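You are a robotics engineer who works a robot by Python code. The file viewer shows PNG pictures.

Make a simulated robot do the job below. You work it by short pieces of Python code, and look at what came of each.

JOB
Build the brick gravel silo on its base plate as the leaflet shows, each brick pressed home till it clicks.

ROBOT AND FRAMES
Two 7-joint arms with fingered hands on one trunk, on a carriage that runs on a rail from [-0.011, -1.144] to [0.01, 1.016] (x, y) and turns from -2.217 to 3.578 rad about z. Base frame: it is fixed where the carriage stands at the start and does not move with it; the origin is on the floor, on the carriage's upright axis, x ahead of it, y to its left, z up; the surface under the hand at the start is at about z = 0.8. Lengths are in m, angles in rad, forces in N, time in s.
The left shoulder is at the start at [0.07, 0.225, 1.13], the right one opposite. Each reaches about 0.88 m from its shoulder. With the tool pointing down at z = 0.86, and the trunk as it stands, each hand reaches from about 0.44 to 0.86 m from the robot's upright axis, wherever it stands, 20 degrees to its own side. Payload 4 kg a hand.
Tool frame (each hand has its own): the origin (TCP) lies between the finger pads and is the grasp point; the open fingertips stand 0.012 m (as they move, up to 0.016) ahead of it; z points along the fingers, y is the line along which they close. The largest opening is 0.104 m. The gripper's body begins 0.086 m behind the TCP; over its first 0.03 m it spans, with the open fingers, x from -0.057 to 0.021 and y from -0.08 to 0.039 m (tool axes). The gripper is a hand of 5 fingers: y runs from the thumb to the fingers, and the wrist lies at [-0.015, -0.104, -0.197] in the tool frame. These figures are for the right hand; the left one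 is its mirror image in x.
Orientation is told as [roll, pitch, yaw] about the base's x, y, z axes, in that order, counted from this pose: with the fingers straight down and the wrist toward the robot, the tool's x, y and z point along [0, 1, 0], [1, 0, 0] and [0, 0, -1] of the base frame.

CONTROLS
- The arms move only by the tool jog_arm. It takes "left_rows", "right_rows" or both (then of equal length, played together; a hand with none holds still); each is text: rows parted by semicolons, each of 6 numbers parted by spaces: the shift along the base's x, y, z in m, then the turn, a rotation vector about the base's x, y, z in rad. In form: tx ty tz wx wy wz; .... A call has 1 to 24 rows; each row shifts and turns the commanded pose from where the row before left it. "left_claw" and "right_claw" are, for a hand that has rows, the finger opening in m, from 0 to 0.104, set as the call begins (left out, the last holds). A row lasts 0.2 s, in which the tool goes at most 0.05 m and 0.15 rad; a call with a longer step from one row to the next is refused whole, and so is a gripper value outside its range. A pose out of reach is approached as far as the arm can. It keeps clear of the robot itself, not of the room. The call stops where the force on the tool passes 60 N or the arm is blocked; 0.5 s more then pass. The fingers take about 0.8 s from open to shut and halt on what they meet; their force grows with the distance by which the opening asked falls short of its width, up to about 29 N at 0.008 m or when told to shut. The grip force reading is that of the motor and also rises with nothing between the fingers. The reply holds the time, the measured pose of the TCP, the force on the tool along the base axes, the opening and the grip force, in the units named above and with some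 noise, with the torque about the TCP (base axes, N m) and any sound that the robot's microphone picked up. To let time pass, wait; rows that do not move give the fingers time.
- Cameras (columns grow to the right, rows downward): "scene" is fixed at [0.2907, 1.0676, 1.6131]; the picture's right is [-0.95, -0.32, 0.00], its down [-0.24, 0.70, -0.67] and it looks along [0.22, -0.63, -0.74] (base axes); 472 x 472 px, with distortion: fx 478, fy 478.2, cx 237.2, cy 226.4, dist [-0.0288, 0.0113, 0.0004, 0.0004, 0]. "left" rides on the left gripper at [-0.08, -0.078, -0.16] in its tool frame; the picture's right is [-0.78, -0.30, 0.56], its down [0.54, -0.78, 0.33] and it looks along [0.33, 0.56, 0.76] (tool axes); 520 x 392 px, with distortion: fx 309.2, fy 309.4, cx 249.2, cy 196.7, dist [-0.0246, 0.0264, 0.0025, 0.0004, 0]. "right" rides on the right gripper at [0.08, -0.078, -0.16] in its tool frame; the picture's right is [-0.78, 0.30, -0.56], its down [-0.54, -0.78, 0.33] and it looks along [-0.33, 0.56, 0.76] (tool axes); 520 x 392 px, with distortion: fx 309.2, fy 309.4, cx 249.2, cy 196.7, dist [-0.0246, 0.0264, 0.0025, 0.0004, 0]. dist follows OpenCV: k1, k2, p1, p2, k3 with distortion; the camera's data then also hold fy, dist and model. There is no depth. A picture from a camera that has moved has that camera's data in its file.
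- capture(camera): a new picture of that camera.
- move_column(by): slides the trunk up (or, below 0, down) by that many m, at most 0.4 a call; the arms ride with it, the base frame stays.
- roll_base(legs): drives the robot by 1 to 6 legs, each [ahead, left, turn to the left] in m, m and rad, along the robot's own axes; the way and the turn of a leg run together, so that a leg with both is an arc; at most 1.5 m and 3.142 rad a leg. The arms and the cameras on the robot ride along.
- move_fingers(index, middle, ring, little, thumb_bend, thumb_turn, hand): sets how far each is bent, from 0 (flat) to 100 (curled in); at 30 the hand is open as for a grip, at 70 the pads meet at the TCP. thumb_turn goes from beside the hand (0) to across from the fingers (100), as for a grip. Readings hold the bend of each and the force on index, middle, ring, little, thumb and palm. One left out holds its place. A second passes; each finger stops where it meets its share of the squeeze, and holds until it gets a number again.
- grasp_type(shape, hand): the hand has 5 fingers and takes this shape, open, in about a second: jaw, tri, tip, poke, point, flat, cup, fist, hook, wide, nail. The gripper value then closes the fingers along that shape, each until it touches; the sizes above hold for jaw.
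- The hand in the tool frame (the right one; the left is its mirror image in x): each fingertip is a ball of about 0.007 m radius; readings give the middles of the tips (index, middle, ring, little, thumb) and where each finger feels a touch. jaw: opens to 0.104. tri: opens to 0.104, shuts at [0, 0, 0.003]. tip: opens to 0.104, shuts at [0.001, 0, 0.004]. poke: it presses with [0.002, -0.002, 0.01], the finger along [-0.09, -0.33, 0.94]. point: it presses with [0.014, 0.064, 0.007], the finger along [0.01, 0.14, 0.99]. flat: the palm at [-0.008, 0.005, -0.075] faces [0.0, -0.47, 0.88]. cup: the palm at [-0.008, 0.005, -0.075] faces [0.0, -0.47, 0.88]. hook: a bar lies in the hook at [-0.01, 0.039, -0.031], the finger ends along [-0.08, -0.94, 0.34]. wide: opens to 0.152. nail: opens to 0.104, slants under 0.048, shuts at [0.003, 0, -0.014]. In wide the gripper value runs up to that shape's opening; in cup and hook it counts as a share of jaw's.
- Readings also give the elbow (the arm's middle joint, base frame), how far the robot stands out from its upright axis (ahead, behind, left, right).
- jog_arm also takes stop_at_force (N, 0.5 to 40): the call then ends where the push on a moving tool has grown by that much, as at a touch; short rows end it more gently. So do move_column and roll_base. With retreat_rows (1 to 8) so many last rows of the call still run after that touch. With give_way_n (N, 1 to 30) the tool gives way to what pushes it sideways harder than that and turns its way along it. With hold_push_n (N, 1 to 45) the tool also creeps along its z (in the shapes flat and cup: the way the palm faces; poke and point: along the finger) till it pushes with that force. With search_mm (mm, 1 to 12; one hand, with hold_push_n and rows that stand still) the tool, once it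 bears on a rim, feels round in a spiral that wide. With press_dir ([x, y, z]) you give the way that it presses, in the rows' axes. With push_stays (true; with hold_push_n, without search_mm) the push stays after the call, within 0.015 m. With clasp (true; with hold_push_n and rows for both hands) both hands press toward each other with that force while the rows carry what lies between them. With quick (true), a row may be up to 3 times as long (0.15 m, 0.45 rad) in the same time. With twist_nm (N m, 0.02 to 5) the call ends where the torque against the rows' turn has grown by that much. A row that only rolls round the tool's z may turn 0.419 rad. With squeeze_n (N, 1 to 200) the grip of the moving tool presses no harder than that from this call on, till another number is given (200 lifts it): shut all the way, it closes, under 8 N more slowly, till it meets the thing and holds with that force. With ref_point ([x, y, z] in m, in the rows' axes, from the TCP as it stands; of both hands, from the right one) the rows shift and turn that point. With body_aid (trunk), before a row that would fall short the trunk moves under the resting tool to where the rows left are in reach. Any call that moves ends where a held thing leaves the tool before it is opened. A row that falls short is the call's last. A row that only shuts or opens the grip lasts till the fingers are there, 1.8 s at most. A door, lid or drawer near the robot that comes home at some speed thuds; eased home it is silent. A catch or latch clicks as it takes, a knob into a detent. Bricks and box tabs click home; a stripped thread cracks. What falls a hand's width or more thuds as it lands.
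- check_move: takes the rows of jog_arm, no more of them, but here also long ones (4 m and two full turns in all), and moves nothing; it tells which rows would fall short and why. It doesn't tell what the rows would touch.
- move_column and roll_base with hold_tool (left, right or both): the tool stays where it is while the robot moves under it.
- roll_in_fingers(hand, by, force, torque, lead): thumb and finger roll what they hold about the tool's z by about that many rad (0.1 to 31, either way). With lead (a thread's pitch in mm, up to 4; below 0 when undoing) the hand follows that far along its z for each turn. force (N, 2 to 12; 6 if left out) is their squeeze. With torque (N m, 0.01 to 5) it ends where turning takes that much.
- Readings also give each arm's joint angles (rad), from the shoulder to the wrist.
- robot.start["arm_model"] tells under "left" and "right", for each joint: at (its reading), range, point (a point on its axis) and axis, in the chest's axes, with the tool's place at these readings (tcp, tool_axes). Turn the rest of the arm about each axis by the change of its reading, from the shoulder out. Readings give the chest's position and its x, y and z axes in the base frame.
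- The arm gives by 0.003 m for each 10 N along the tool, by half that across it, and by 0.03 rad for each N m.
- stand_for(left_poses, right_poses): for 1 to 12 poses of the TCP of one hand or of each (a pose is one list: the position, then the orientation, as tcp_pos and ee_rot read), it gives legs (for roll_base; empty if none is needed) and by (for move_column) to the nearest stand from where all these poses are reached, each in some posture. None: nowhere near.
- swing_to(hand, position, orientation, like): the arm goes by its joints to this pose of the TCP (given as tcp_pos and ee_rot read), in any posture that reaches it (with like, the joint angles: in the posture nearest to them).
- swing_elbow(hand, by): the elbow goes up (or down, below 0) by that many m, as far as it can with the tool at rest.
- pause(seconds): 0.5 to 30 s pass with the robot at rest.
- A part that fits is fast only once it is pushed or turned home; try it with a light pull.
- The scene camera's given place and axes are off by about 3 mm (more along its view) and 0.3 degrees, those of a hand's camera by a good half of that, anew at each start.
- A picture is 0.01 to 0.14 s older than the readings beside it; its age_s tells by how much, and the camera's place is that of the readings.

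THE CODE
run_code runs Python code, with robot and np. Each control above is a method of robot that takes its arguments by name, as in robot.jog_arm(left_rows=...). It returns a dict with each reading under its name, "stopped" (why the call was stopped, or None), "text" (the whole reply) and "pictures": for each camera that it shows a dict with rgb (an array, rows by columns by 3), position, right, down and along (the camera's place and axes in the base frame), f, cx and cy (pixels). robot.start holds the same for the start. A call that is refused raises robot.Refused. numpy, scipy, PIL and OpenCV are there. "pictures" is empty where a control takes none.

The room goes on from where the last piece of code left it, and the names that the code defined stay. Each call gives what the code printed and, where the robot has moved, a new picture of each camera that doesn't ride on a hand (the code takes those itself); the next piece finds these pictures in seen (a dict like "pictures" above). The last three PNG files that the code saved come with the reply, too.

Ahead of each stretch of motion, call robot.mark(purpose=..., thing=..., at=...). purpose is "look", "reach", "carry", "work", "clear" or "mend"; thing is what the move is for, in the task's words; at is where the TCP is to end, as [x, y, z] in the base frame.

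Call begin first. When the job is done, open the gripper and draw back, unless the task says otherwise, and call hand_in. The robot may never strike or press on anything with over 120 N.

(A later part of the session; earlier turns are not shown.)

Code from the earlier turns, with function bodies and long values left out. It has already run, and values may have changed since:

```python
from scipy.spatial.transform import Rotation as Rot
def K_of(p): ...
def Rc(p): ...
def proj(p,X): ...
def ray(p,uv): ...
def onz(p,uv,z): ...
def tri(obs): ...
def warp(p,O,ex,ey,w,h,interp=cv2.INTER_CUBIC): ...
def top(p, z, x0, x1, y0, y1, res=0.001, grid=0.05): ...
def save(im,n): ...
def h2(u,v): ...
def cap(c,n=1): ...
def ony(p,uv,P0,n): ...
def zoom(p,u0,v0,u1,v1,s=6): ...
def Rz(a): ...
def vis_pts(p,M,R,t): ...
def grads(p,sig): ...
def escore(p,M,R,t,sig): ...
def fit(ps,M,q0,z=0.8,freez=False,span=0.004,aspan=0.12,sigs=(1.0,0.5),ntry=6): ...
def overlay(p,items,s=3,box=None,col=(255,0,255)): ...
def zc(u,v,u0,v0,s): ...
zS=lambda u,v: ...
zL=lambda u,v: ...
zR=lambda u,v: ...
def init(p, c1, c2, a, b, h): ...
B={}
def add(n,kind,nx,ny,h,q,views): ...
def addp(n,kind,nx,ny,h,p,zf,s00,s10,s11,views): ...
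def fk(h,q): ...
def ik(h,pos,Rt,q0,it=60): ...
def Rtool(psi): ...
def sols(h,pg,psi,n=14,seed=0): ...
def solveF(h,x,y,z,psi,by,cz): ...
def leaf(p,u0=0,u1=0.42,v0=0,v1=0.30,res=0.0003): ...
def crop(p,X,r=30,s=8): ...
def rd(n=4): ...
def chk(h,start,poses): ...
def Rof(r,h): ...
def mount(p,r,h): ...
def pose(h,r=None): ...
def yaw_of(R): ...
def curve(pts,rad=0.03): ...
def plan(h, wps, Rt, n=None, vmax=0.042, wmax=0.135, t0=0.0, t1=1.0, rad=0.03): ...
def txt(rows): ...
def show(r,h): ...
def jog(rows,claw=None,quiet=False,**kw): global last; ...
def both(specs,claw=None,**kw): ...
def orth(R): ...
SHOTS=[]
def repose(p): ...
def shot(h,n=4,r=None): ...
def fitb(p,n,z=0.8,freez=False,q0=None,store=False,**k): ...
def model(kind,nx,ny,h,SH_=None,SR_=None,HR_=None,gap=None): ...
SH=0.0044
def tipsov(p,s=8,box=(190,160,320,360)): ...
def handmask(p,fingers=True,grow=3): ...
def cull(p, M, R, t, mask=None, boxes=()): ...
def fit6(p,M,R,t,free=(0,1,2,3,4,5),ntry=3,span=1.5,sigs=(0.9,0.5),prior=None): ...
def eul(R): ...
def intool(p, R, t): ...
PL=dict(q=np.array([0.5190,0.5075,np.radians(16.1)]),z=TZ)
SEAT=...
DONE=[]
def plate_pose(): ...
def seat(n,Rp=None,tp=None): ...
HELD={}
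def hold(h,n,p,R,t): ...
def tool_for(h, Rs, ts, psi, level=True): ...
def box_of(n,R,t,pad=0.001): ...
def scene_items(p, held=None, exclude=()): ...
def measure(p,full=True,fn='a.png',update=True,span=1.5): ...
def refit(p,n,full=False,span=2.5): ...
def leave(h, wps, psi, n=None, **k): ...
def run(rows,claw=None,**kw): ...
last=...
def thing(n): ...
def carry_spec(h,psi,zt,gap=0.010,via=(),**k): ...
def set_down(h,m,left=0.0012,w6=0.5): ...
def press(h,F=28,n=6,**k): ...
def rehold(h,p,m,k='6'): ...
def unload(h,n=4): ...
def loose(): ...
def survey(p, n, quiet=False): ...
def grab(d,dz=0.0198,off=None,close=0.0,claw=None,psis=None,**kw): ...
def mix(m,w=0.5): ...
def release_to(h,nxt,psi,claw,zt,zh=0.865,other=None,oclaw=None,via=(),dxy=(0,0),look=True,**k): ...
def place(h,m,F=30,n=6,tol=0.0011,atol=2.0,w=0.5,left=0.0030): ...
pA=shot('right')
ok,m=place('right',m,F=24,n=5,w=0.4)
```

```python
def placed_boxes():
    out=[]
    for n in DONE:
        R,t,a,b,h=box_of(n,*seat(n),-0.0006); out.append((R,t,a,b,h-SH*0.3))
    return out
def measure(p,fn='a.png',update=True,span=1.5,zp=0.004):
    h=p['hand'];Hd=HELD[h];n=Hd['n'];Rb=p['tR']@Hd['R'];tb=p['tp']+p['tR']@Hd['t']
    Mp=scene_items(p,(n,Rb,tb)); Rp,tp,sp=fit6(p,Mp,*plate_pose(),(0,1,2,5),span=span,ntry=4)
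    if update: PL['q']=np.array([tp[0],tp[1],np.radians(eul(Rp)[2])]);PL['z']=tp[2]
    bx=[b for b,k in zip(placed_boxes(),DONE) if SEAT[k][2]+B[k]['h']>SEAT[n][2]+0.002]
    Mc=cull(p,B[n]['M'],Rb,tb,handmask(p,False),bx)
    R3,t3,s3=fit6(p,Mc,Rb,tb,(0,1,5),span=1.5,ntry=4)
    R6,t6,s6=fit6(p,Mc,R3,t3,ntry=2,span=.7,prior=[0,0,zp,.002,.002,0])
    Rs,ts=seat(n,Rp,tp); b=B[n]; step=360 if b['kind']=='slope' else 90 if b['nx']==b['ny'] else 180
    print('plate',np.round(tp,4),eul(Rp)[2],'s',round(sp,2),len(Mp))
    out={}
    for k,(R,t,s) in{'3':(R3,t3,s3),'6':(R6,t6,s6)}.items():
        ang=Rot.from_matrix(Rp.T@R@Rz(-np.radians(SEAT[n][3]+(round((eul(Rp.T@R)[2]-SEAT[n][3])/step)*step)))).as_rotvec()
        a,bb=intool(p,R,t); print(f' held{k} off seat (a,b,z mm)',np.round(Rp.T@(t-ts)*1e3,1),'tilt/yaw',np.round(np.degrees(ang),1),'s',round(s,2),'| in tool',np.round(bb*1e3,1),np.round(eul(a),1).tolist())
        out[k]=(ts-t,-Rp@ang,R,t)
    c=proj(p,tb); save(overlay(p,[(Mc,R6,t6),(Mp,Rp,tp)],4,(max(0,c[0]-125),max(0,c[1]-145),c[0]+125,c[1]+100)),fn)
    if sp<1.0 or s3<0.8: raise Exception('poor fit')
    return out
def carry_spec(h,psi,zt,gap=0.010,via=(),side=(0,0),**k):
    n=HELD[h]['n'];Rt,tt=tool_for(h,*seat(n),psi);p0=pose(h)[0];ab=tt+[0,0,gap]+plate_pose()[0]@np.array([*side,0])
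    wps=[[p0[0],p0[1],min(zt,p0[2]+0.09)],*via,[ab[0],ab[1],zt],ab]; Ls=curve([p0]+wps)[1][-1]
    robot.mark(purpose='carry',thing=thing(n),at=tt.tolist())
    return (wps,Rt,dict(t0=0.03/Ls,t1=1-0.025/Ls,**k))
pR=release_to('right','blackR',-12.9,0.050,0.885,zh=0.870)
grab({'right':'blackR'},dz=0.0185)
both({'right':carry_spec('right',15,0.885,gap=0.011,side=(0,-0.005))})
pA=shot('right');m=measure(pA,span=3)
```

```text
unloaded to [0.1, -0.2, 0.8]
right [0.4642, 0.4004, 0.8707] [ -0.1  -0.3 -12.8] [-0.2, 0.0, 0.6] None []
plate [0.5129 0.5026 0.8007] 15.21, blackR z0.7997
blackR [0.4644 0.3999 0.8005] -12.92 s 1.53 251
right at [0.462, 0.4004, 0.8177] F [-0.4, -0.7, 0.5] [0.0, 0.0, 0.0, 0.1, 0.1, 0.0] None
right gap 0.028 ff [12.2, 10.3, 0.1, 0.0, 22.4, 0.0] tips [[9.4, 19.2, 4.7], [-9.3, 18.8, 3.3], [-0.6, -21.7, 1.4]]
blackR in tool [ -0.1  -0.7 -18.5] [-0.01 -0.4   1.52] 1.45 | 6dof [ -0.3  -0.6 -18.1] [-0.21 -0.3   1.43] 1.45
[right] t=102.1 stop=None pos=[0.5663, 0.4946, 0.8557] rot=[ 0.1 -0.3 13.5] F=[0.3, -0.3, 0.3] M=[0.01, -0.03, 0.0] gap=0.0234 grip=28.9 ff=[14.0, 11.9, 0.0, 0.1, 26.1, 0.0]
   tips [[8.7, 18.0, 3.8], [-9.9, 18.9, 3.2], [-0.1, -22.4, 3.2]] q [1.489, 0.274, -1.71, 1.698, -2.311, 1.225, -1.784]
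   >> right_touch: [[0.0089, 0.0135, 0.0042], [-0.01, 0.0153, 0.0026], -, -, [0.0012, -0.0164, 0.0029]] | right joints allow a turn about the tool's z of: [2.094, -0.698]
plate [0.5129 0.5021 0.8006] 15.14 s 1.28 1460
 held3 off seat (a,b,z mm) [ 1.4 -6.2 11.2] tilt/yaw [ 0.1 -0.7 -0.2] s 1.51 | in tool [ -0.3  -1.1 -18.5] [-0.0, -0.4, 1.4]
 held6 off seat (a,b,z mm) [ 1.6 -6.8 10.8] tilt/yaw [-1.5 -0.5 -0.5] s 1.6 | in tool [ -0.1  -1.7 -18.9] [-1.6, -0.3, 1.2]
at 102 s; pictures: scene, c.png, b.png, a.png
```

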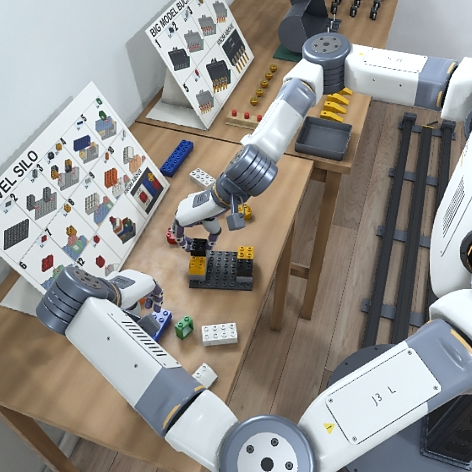

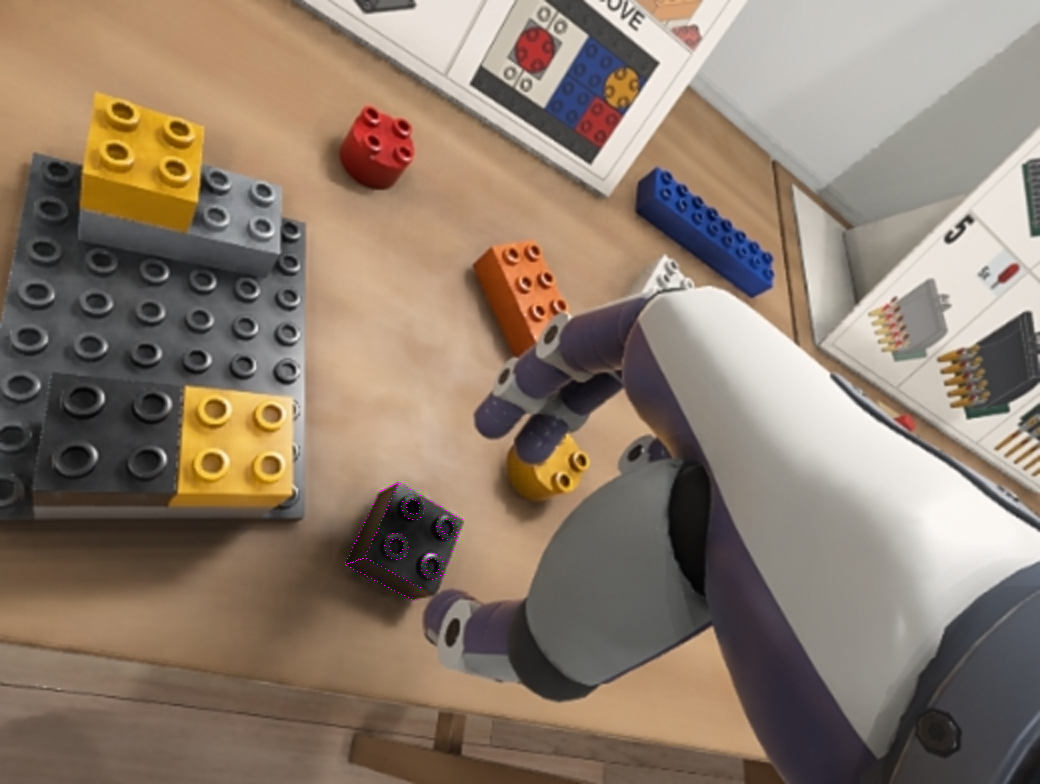

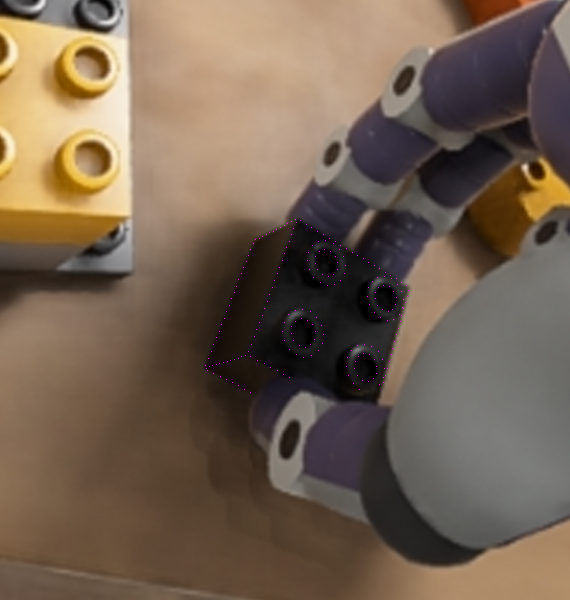

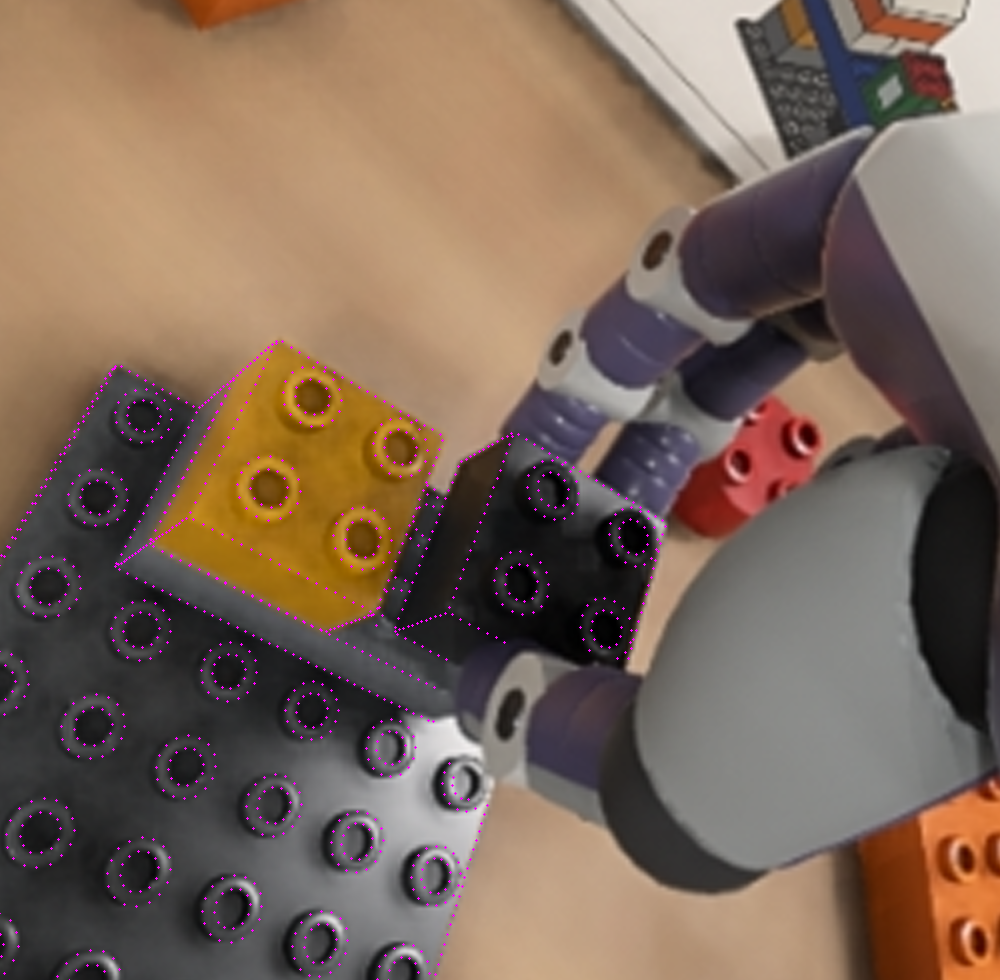

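```python
ok,m=place('right',m,F=24,n=5,w=0.3)
```

```text
[right] t=103.2 stop=None pos=[0.5628, 0.4997, 0.8479] rot=[ 0.1 -0.3 13.5] F=[-0.2, 0.7, -0.4] M=[-0.01, 0.0, 0.0] gap=0.0234 grip=29.3 ff=[14.1, 11.9, 0.1, 0.0, 26.1, 0.0]
   tips [[8.7, 18.0, 3.8], [-9.9, 18.9, 3.2], [-0.1, -22.4, 3.2]] q [1.477, 0.258, -1.717, 1.689, -2.328, 1.223, -1.768]
   >> right_touch: [[0.009, 0.014, 0.0041], [-0.0104, 0.0147, 0.002], -, -, [0.0, -0.0164, 0.0031]] | right joints allow a turn about the tool's z of: [2.094, -0.873]
plate [0.5116 0.5018 0.8004] 15.22 s 1.31 1327
 held3 off seat (a,b,z mm) [ 0.7 -0.4  3.6] tilt/yaw [ 0.1 -0.7 -0.2] s 1.64 | in tool [ -0.3  -1.  -18.5] [-0.0, -0.4, 1.5]
 held6 off seat (a,b,z mm) [ 0.7 -0.8  3.6] tilt/yaw [-1.2 -0.6 -0.6] s 1.68 | in tool [ -0.3  -1.4 -18.5] [-1.3, -0.4, 1.2]
[right] t=104.4 stop=None pos=[0.5655, 0.5016, 0.8412] rot=[ 0.3 -0.9 13.3] F=[-2.4, -3.5, 21.6] M=[-0.04, 0.11, -0.02] gap=0.0235 grip=29.2 ff=[15.1, 13.3, 0.0, 0.0, 31.2, 0.0]
   tips [[8.7, 18.0, 3.8], [-9.9, 18.9, 3.2], [-0.7, -22.7, 3.1]] q [1.461, 0.255, -1.726, 1.677, -2.351, 1.21, -1.759]
   >> left_mean force: [0.03, 0.17, -0.26] | right_mean force: [-0.47, -1.6, 12.02] | right_touch: [[0.0079, 0.0143, 0.0046], [-0.0096, 0.0148, 0.0032], -, -, [-0.0016, -0.0167, 0.0026]] | right joints allow a turn about the tool's z of: [2.094, -0.873] | heard: click
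CLICK
plate [0.5141 0.5033 0.7996] 15.05 s 1.32 1213
 held3 off seat (a,b,z mm) [ 1.6 -1.4 -2.3] tilt/yaw [ 0.3 -1.3  0.8] s 1.72 | in tool [  0.2  -2.5 -18.5] [0.0, -0.4, 2.5]
 held6 off seat (a,b,z mm) [ 0.8 -1.2 -1.9] tilt/yaw [-0.1  0.4 -0.5] s 1.75 | in tool [ -0.6  -2.4 -18.1] [-0.4, 1.3, 1.2]
at 104 s; pictures: scene, a.png
```

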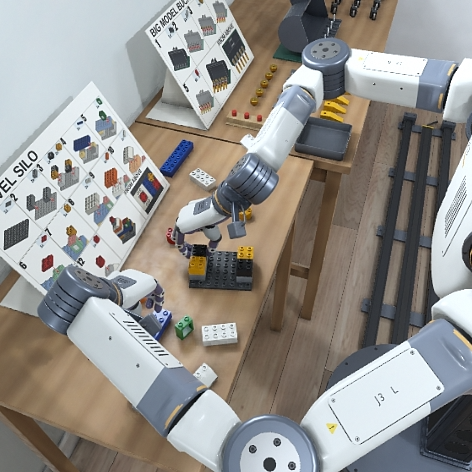

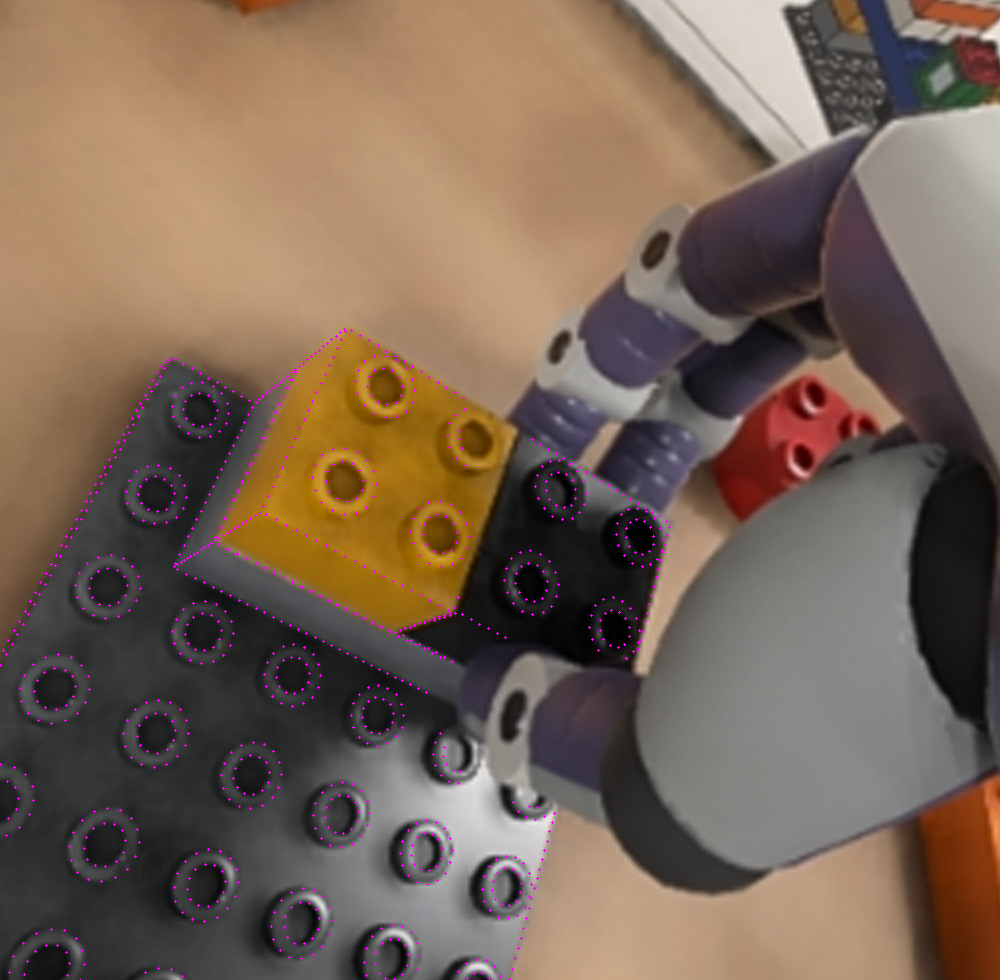

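```python
pR=release_to('right','blueR',-3.8,0.050,0.890,zh=0.870,via=[[0.675,0.27,0.890]])
```

```text
unloaded to [0.9, -0.7, 2.1]
right [0.7403, 0.2013, 0.8685] [-0.1  0.1 -3.4] [-0.3, -0.1, 0.4] None []
code20:24: RuntimeWarning: invalid value encountered in cast
  ii=np.clip(np.round(uv).astype(int),0,[W-1,Hh-1]); ok&=~mask[ii[:,1],ii[:,0]]
blueR z0.7997
blueR [0.7418 0.207  0.7998] 86.14 s 1.55 622
at 109 s; pictures: scene, c.png
```

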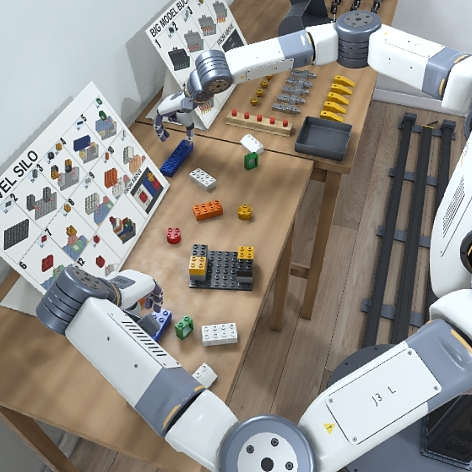

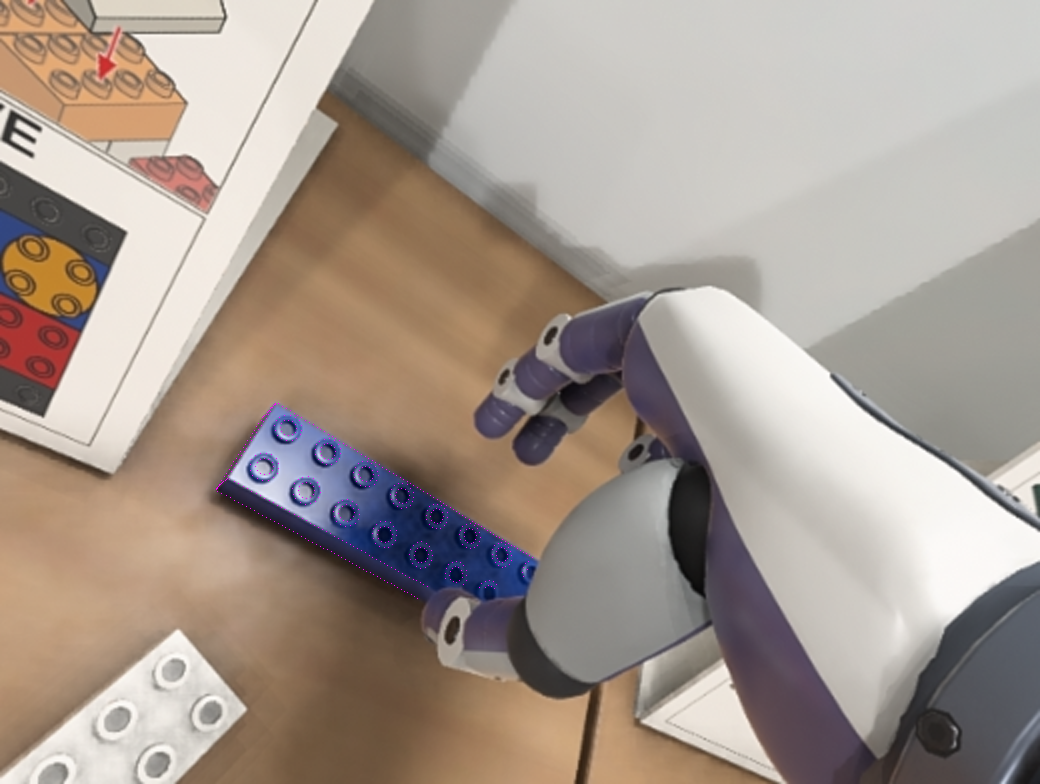

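```python
import warnings; warnings.filterwarnings('ignore')
grab({'right':'blueR'},dz=0.0190)
both({'right':carry_spec('right',-75,0.895,gap=0.011,via=[[0.655,0.29,0.895]])})
pA=shot('right');m=measure(pA,span=3)
```

```text
right at [0.7435, 0.2075, 0.8194] F [-0.3, -0.8, -0.4] [0.0, 0.1, 0.0, 0.0, 0.1, 0.0] None
right gap 0.0265 ff [12.7, 10.8, 0.1, 0.1, 23.6, 0.0] tips [[8.9, 18.6, 3.7], [-9.0, 17.7, 2.4], [0.5, -21.8, 2.8]]
blueR in tool [ -2.   -0.4 -19. ] [-1.70e-01 -5.00e-02  9.08e+01] 1.43 | 6dof [ -1.5  -0.8 -20.1] [-0.11  0.32 90.7 ] 1.48
[right] t=115.3 stop=None pos=[0.5183, 0.4864, 0.8738] rot=[  0.1  -0.3 -76. ] F=[0.4, -0.2, 0.1] M=[0.01, -0.01, 0.0] gap=0.0223 grip=29.3 ff=[14.9, 12.5, 0.0, 0.1, 27.5, 0.0]
   tips [[7.9, 17.8, 3.2], [-9.0, 17.7, 2.4], [0.5, -21.8, 2.8]] q [1.576, -0.119, -1.773, 1.307, -1.773, 1.974, -0.429]
   >> right_touch: [[0.0077, 0.0134, 0.0034], [-0.0092, 0.0136, 0.0032], -, -, [-0.0004, -0.0174, 0.0032]] | right joints allow a turn about the tool's z of: [3.665, -2.443]
plate [0.5124 0.502  0.7999] 15.07 s 1.3 1471
 held3 off seat (a,b,z mm) [ 1.8  1.1 10.3] tilt/yaw [-0.5 -0.1 -0.3] s 1.57 | in tool [ -1.8   0.1 -19. ] [-0.2, -0.1, 90.8]
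 held6 off seat (a,b,z mm) [0.8 0.8 9.3] tilt/yaw [-0.1  1.4 -1. ] s 1.69 | in tool [ -1.5  -0.9 -20. ] [0.3, 1.4, 90.2]
at 115 s; pictures: scene, b.png, a.png
```

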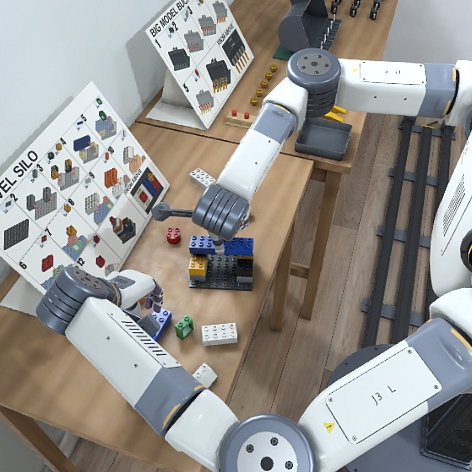

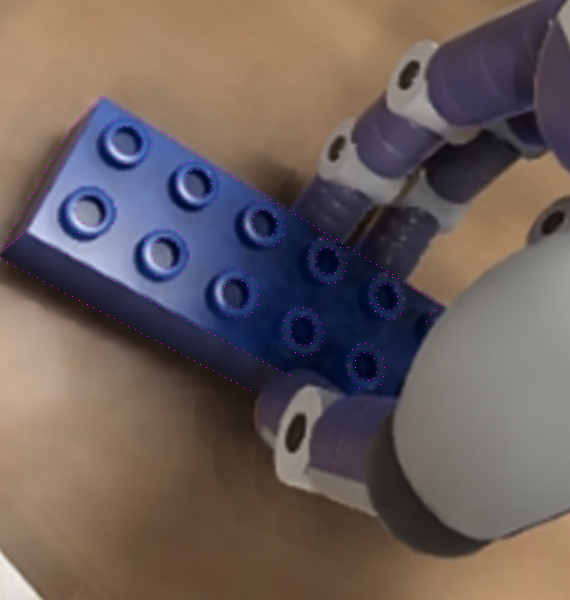

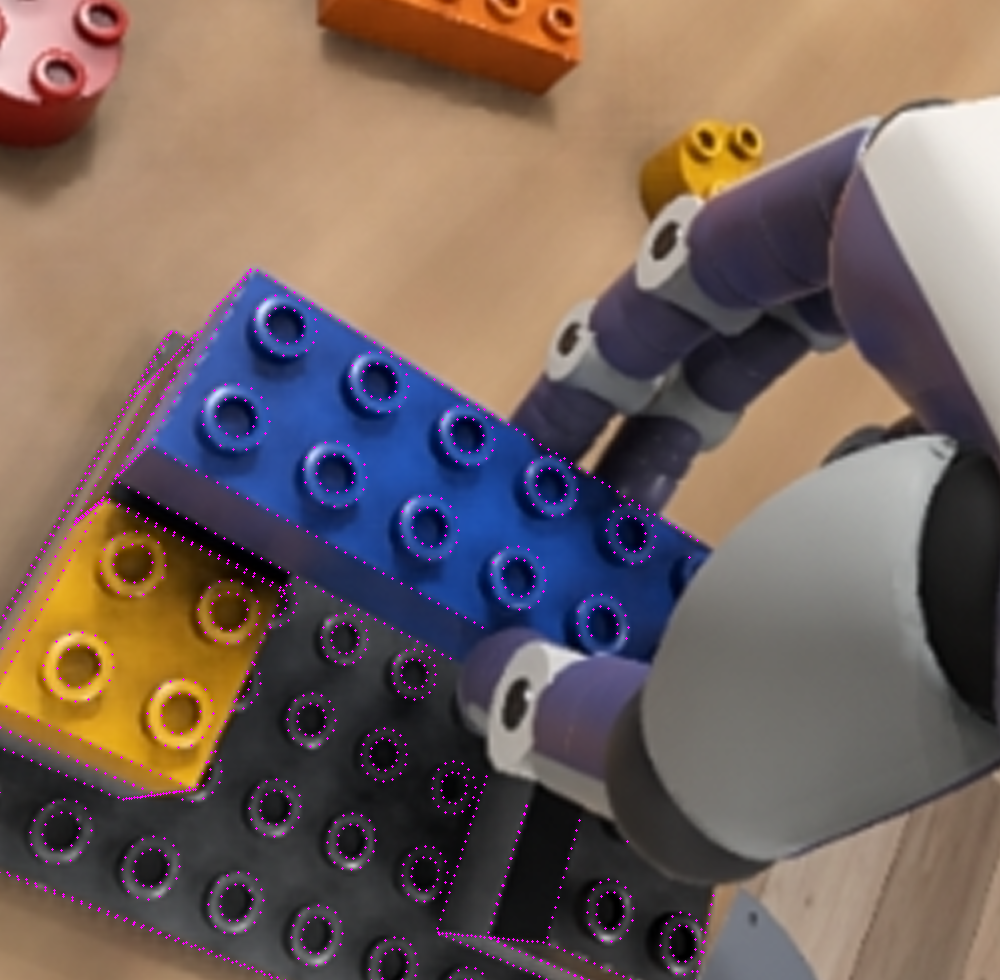

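```python
ok,m=place('right',m,F=33,n=7,w=0.8,atol=1.0)
```

```text
[right] t=116.4 stop=None pos=[0.5172, 0.4851, 0.8679] rot=[  0.1  -0.2 -75.2] F=[0.1, 0.4, 1.8] M=[0.04, -0.01, -0.02] gap=0.0223 grip=29.0 ff=[15.1, 12.4, 0.0, 0.1, 27.8, 0.1]
   tips [[7.9, 17.8, 3.2], [-9.0, 17.7, 2.4], [0.5, -21.8, 2.8]] q [1.569, -0.112, -1.782, 1.319, -1.782, 1.962, -0.431]
   >> right_touch: [[0.0082, 0.0143, 0.0043], [-0.0092, 0.0136, 0.0025], -, -, [-0.0004, -0.017, 0.0036]] | right joints allow a turn about the tool's z of: [3.665, -2.443]
plate [0.512  0.5017 0.7997] 15.08 s 1.29 1395
 held3 off seat (a,b,z mm) [0.6 0.3 4.6] tilt/yaw [-0.3 -0.1  0.1] s 1.6 | in tool [ -1.8  -0.1 -19. ] [-0.2, -0.0, 90.3]
 held6 off seat (a,b,z mm) [0.1 0.1 3.7] tilt/yaw [ 0.1  0.4 -0.2] s 1.66 | in tool [ -1.5  -0.6 -19.9] [0.3, 0.4, 90.1]
[right] t=118.2 stop=None pos=[0.5171, 0.4857, 0.8611] rot=[  0.9  -0.3 -75.2] F=[1.1, -0.3, 29.9] M=[0.0, -0.02, -0.03] gap=0.0241 grip=28.7 ff=[17.4, 16.1, 0.0, 0.0, 32.2, 0.0]
   tips [[8.1, 16.9, 3.2], [-9.1, 18.5, 1.8], [0.5, -21.8, 2.8]] q [1.555, -0.115, -1.794, 1.312, -1.799, 1.948, -0.426]
   >> left_mean force: [-0.22, 0.11, -0.09] | right_mean force: [0.45, -0.55, 21.91] | right_touch: [[0.0083, 0.0139, 0.0028], [-0.0094, 0.0143, 0.0019], -, -, [0.0, -0.0179, 0.0028]] | right joints allow a turn about the tool's z of: [3.665, -2.269] | heard: click
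CLICK
plate [0.5118 0.5028 0.7997] 15.05 s 1.31 1293
 held3 off seat (a,b,z mm) [ 0.  -1.3 -2.2] tilt/yaw [-0.5 -0.9  0.4] s 1.51 | in tool [ -0.8  -0.9 -19. ] [-0.2, -0.0, 90.7]
 held6 off seat (a,b,z mm) [-0.1 -0.4 -0.5] tilt/yaw [-0.3  0.2 -0.1] s 1.61 | in tool [ -1.6  -1.1 -17.3] [0.0, 1.1, 90.2]
at 118 s; pictures: scene, a.png
```

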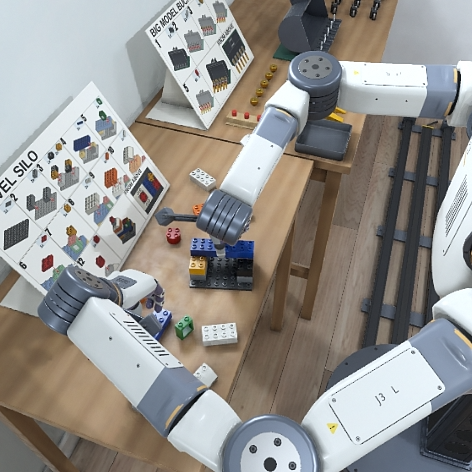

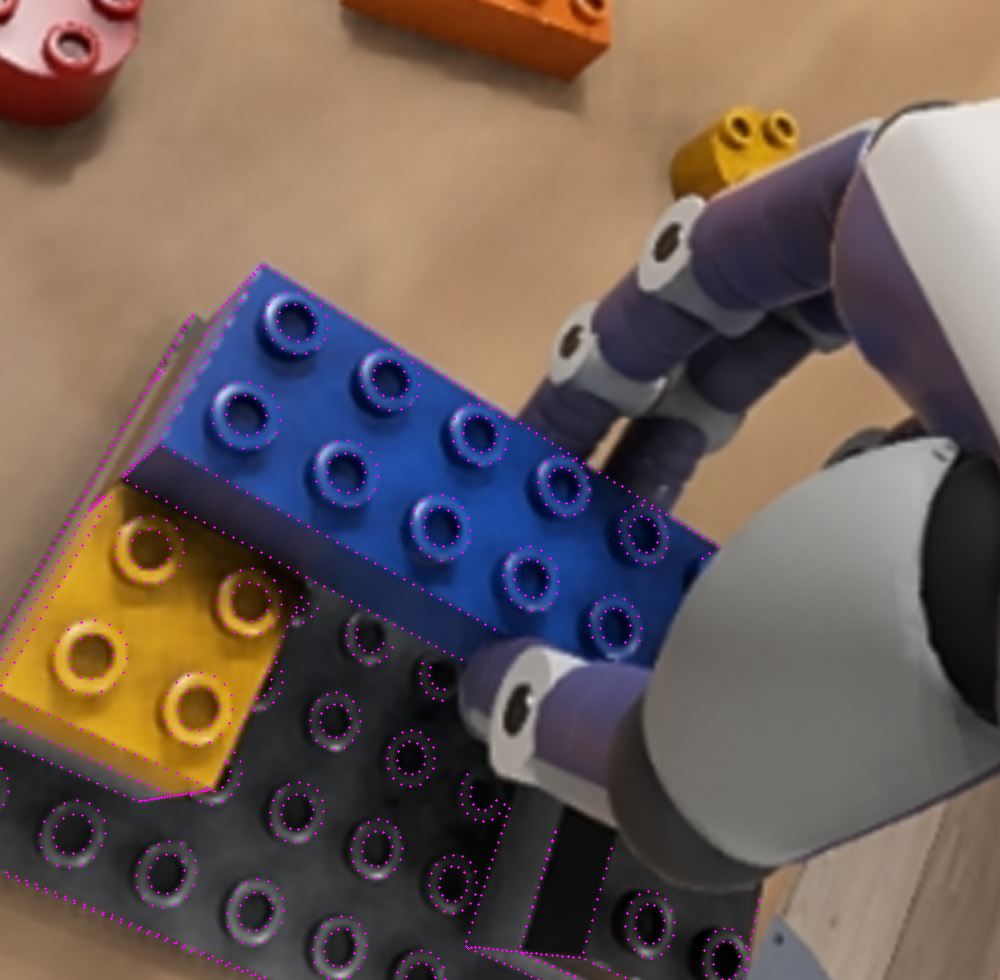

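```python
s=[*last['right_tcp_pos'],-75.2]; print(B['greenR']['q'],B['greenL']['q'])
for psi in(49,44,40,-131):
    print(psi,chk('right',s,[(.517,.486,.90,-75.2),(.555,.167,.90,psi),(.555,.167,.83,psi),(.555,.167,.92,psi),(.465,.497,.92,15),(.465,.497,.895,15)]).split('\n')[0])
print(chk('right',s,[(.517,.486,.90,-75.2),(.555,.3,.93,10),(.555,.167,.92,30),(.555,.167,.88,49),(.555,.167,.83,49),(.555,.167,.92,49),(.465,.497,.92,15),(.465,.497,.895,15)]).split('\n')[0])
s=[*last['left_tcp_pos'],-93.7]
for psi in(67,-113):
    print(psi,chk('left',s,[(.509,.517,.9,15),(.509,.517,.86,15),(.53,.66,.90,psi),(.53,.66,.83,psi),(.53,.66,.92,psi),(.459,.513,.92,15),(.459,.513,.895,15)]).split('\n')[0])
```

```text
[0.55369087 0.1659502  0.8597399 ] [0.5292171  0.66243359 1.18769656]
49 right hand would fall short: row 2, 3, 4, 5 (row 2: joint 7 at its end (1 is at the shoulder); short by 0.028 m and 0.192 rad; another posture of the arm reaches the last pose; with body_aid the robot looks for a place from which the rows are in reach)
44 right hand would fall short: row 2, 3, 4 (row 2: joint 7 at its end (1 is at the shoulder); short by 0.019 m and 0.122 rad; another posture of the arm reaches the last pose; with body_aid the robot looks for a place from which the rows are in reach)
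40 right hand would fall short: row 2, 3, 4 (row 2: joint 7 at its end (1 is at the shoulder); short by 0.011 m and 0.07 rad; another posture of the arm reaches the last pose; with body_aid the robot looks for a place from which the rows are in reach)
-131 every row is in reach
right hand would fall short: row 4, 5, 6, 7 (row 4: joint 7 at its end (1 is at the shoulder); short by 0.031 m and 0.262 rad; another posture of the arm reaches the last pose; with body_aid the robot looks for a place from which the rows are in reach)
67 left hand would fall short: row 1, 2, 3, 4, 5, 6, 7 (row 1: the arm would meet the other arm; short by 0.091 m and 0.873 rad; the last pose is in reach with the trunk moved by 0.05 m; with body_aid the robot looks for a place from which the rows are in reach)
-113 left hand would fall short: row 1, 2, 3, 6, 7 (row 1: the arm would meet the other arm; short by 0.091 m and 0.873 rad; the last pose is in reach with the trunk moved by 0.05 m; with body_aid the robot looks for a place from which the rows are in reach)
at 118 s; pictures: scene
```

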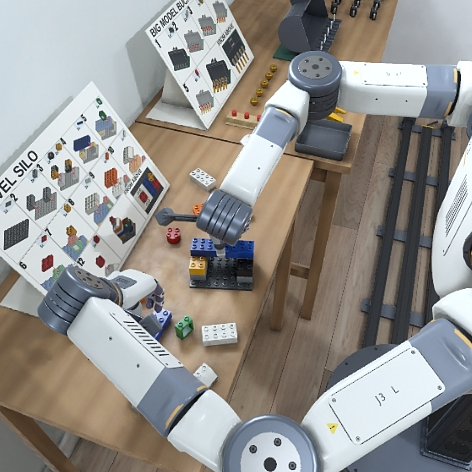

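```python
pR=release_to('right','greenR',-131,0.050,0.900,zh=0.885)
robot.mark(purpose='reach',thing='blue 2x8 brick',at=[0.5865,0.7016,0.812])
last=robot.grasp_type(shape='wide',hand='left');show(last,'left');print(np.array(last['left_fingertips'])*1e3,last['left_bend'])
pL=shot('left');survey(pL,'blueL');save(overlay(pL,[B['blueL']['fit']],2),'a.png')
```

```text
unloaded to [-0.2, 0.1, -0.2]
right [0.5545, 0.1647, 0.8844] [-1.000e-01  2.000e-01 -1.309e+02] [0.0, -0.1, 0.2] None []
greenR z0.7979, slopeR z0.8001
greenR [0.5544 0.167  0.7997] 50.39 s 1.42 182
[left] t=124.1 stop=None pos=[0.5844, 0.7033, 0.8799] rot=[  0.2   0.5 -93.6] F=[0.0, 0.1, -0.1] M=[0.0, 0.0, 0.01] gap=0.1511 grip=0.1 ff=[0.0, 0.0, 0.0, 0.0, 0.0, 0.0]
   tips [[-6.1, 80.8, -14.1], [11.1, 80.8, -11.6], [1.7, -81.8, -14.1]] q [1.25, 0.852, -1.21, 1.297, 1.943, -1.412, -1.264]
[[ -6.1  80.8 -14.1]
 [ 11.1  80.8 -11.6]
 [ 27.1  72.9 -12.2]
 [ 48.8  70.1 -29.9]
 [  1.7 -81.8 -14.1]] [15.0, 17.0, 21.0, 11.0, 1.0, 100.0]
plate [0.5109 0.503  0.8008] 14.85, blueL z0.8010, whiteL z0.8013, greenL z0.7991, slopeL z0.8021
blueL [0.586  0.7019 0.8011] 86.53 s 1.49 784
at 124 s; pictures: scene, c.png, a.png
```

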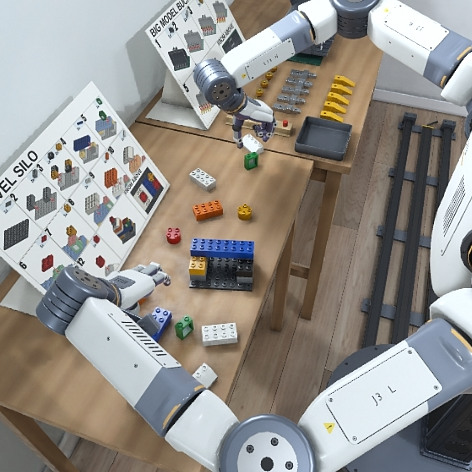

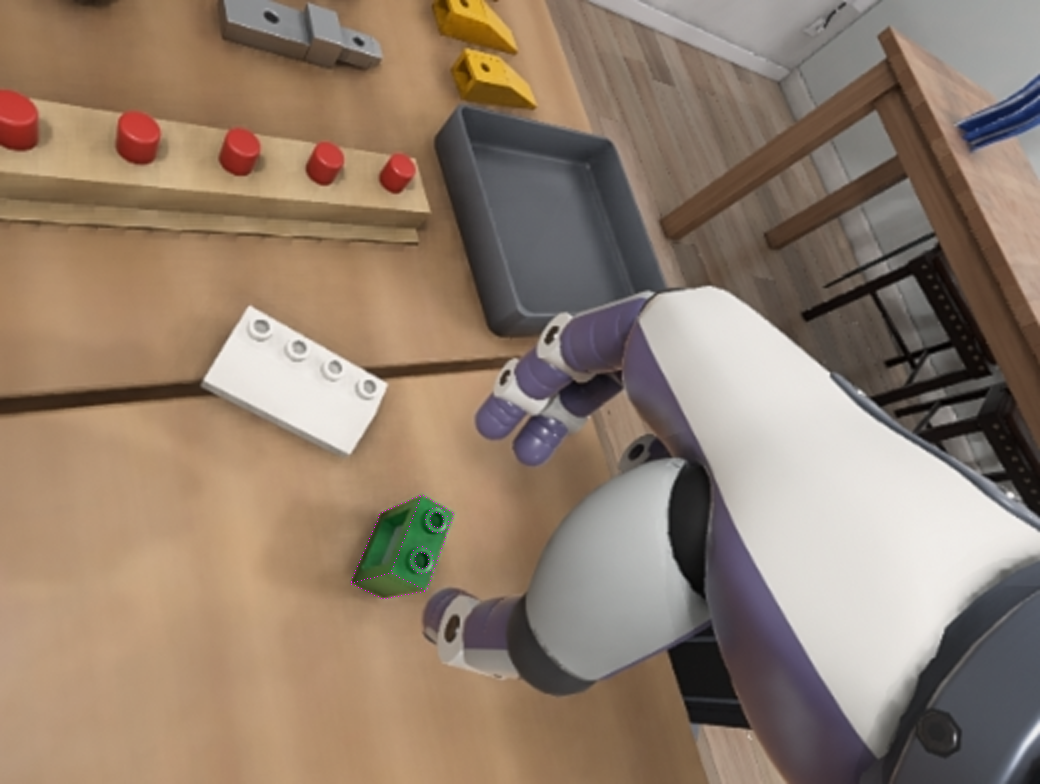

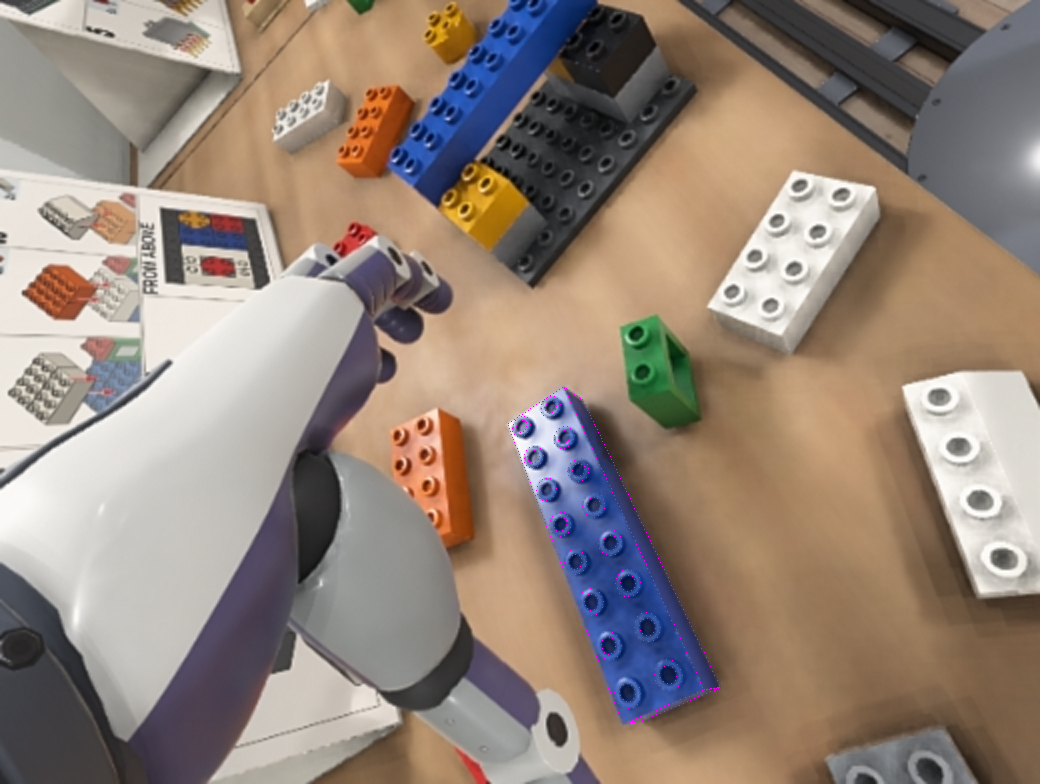

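```python
M,R,t=B['blueL']['fit']; psi=eul(R)[2]-180; g=t+[0,0,0.0105]-Rtool(psi)@np.array([0.001,0,0]); p0=pose('left')[0]
both({'left':([[g[0],g[1],0.85],g],psi,dict(vmax=0.02,t1=0.5))},{'left':0.143})
print(np.array(last['left_fingertips'])*1e3)
pG=shot('left');save(overlay(pG,[(M,R,t)],2),'a.png')
```

```text
[left] t=125.9 stop=None pos=[0.5856, 0.6999, 0.8118] rot=[  0.2  -0.1 -93.6] F=[-0.3, -0.4, -1.2] M=[-0.02, 0.02, 0.0] gap=0.1429 grip=0.1 ff=[0.0, 0.0, 0.0, 0.0, 0.0, 0.1]
   tips [[-5.6, 77.9, -10.3], [10.6, 79.7, -8.5], [0.4, -80.0, -11.0]] q [1.131, 0.815, -1.208, 1.23, 1.911, -1.326, -1.361]
   >> left joints allow a turn about the tool's z of: [1.745, -4.014]
[[ -5.6  77.9 -10.3]
 [ 10.6  79.7  -8.5]
 [ 26.7  79.  -12.9]
 [ 44.7  73.2 -34.2]
 [  0.4 -80.  -11. ]]
at 126 s; pictures: scene, a.png
```

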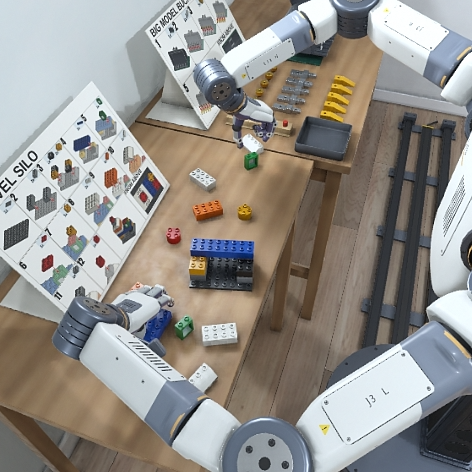

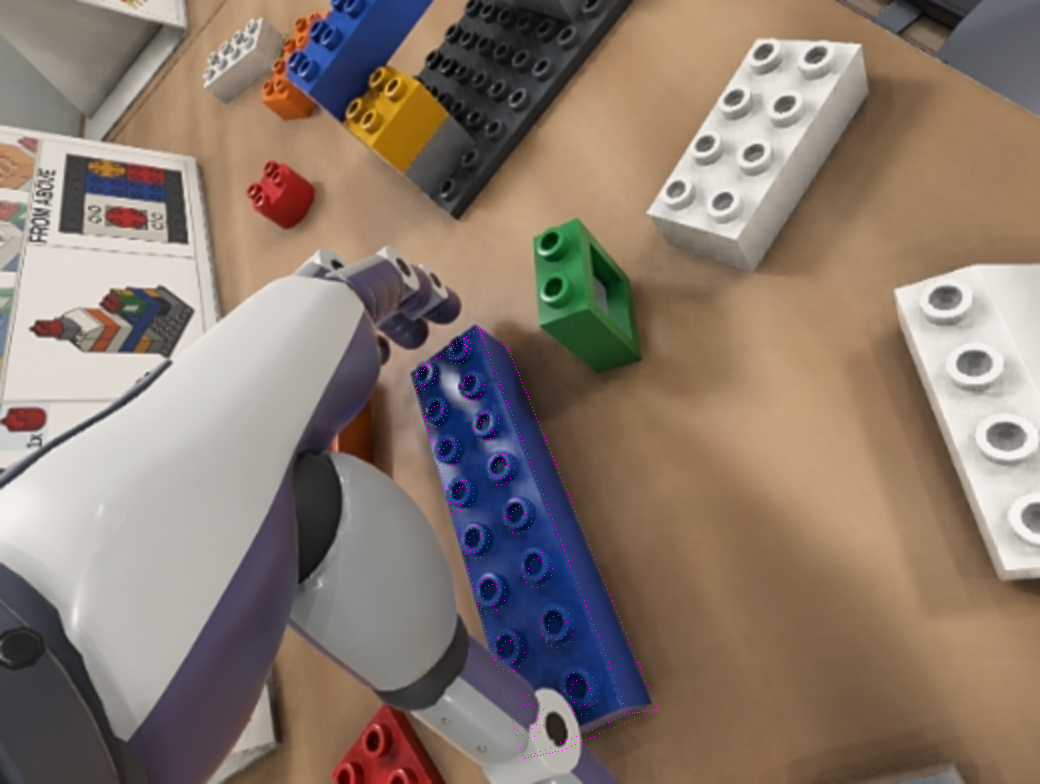

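```python
R,t=refit(pG,'blueL'); print('TCP over brick bottom',pG['tp']-t)
dz=np.clip(0.0118-(pG['tp'][2]-t[2]),-0.002,0.002)
r=jog({'left':[[0,0,dz,0,0,0],[0,0,0,0,0,0],[0,0,0,0,0,0],[0,0,0,0,0,0]]},{'left':0.108})
print(np.array(last['left_fingertips'])*1e3)
pG=shot('left'); Mc=cull(pG,B['blueL']['M'],R,t,handmask(pG,False)); R6,t6,s=fit6(pG,Mc,R,t,ntry=4,span=2); a,b=intool(pG,R6,t6); print(np.round(b*1e3,1),eul(a),s)
pm=dict(pG);pm['rgb']=(pG['rgb']*(1-.3*handmask(pG)[...,None])).astype(np.uint8)
save(overlay(pm,[(Mc,R6,t6)],4,(140,110,380,392)),'a.png')
```

```text
blueL [0.5871 0.6996 0.8002] 86.3 1.28 | free z [0.5866 0.7001 0.8013] 86.4 1.33 477
TCP over brick bottom [-0.00096055 -0.00018906  0.01052261]
[left] t=127.1 stop=None pos=[0.5856, 0.6999, 0.8154] rot=[  0.3   0.1 -93.6] F=[-0.3, 1.6, 3.8] M=[-0.22, -0.02, -0.05] gap=0.1165 grip=28.9 ff=[17.7, 10.2, 0.1, 0.2, 28.9, 0.0]
   tips [[-6.2, 67.0, -1.7], [12.0, 65.9, -0.1], [-0.8, -69.4, -3.2]] q [1.136, 0.815, -1.206, 1.234, 1.911, -1.33, -1.358]
   >> left_mean force: [0.2, 0.29, 1.79] | left_touch: [[-0.0061, 0.0625, -0.0042], [0.0111, 0.0613, 0.0007], -, -, [-0.001, -0.0656, -0.0037]] | right_mean force: [0.06, 0.27, 0.29] | left joints allow a turn about the tool's z of: [1.745, -4.014]
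[[ -6.2  67.   -1.7]
 [ 12.   65.9  -0.1]
 [ 26.9  57.8   0.1]
 [ 43.8  57.  -19.2]
 [ -0.8 -69.4  -3.2]]
[ -1.5   0.  -14.2] [ 1.300e-01  1.800e-01 -1.799e+02] 1.3621861100210564
at 127 s; pictures: scene, a.png
```

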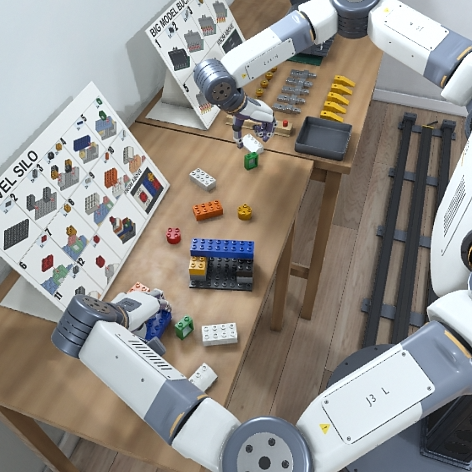

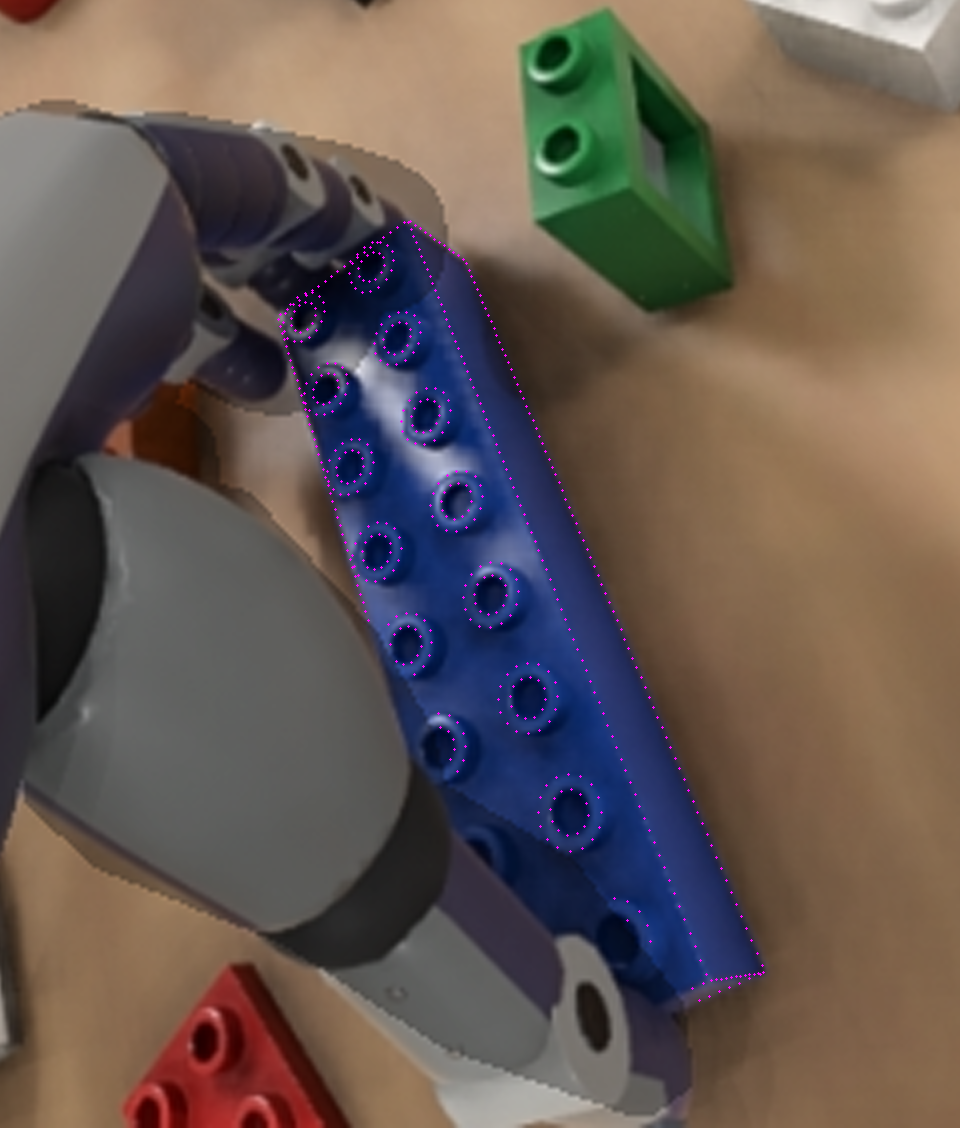

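```python
hold('left','blueL',pG,R6,t6)
robot.mark(purpose='carry',thing='blue 2x8 brick',at=[0.508,0.518,0.859])
r=jog({'left':[[0,0,0.005,0,0,0],[0,0,0.010,0,0,0]]})
pG=shot('left');Hd=HELD['left'];R,t=pG['tR']@Hd['R'],pG['tp']+pG['tR']@Hd['t']
Mc=cull(pG,B['blueL']['M'],R,t,handmask(pG,False)); R6,t6,s=fit6(pG,Mc,R,t,ntry=4,span=2); a,b=intool(pG,R6,t6); print(np.round(b*1e3,1),eul(a),s)
save(overlay(pG,[(Mc,R6,t6)],3,(140,110,380,392)),'a.png')
```

```text
[left] t=128.0 stop=None pos=[0.5865, 0.7007, 0.827] rot=[  0.3  -0.1 -93.6] F=[-0.4, 0.4, 0.4] M=[-0.02, -0.01, -0.02] gap=0.1117 grip=19.3 ff=[15.9, 11.8, 0.0, 0.0, 28.1, 0.0]
   tips [[-6.4, 68.2, -2.7], [11.0, 67.7, 1.5], [-0.9, -68.1, -2.4]] q [1.152, 0.824, -1.196, 1.25, 1.911, -1.349, -1.337]
   >> left_touch: [[-0.0066, 0.0628, -0.0034], [0.0118, 0.0635, 0.0017], -, -, [-0.0008, -0.0644, -0.0035]] | left joints allow a turn about the tool's z of: [1.745, -3.84]
[  0.1   0.3 -15.5] [  -0.92    0.56 -179.89] 1.389524776687315
at 128 s; pictures: scene, a.png
```

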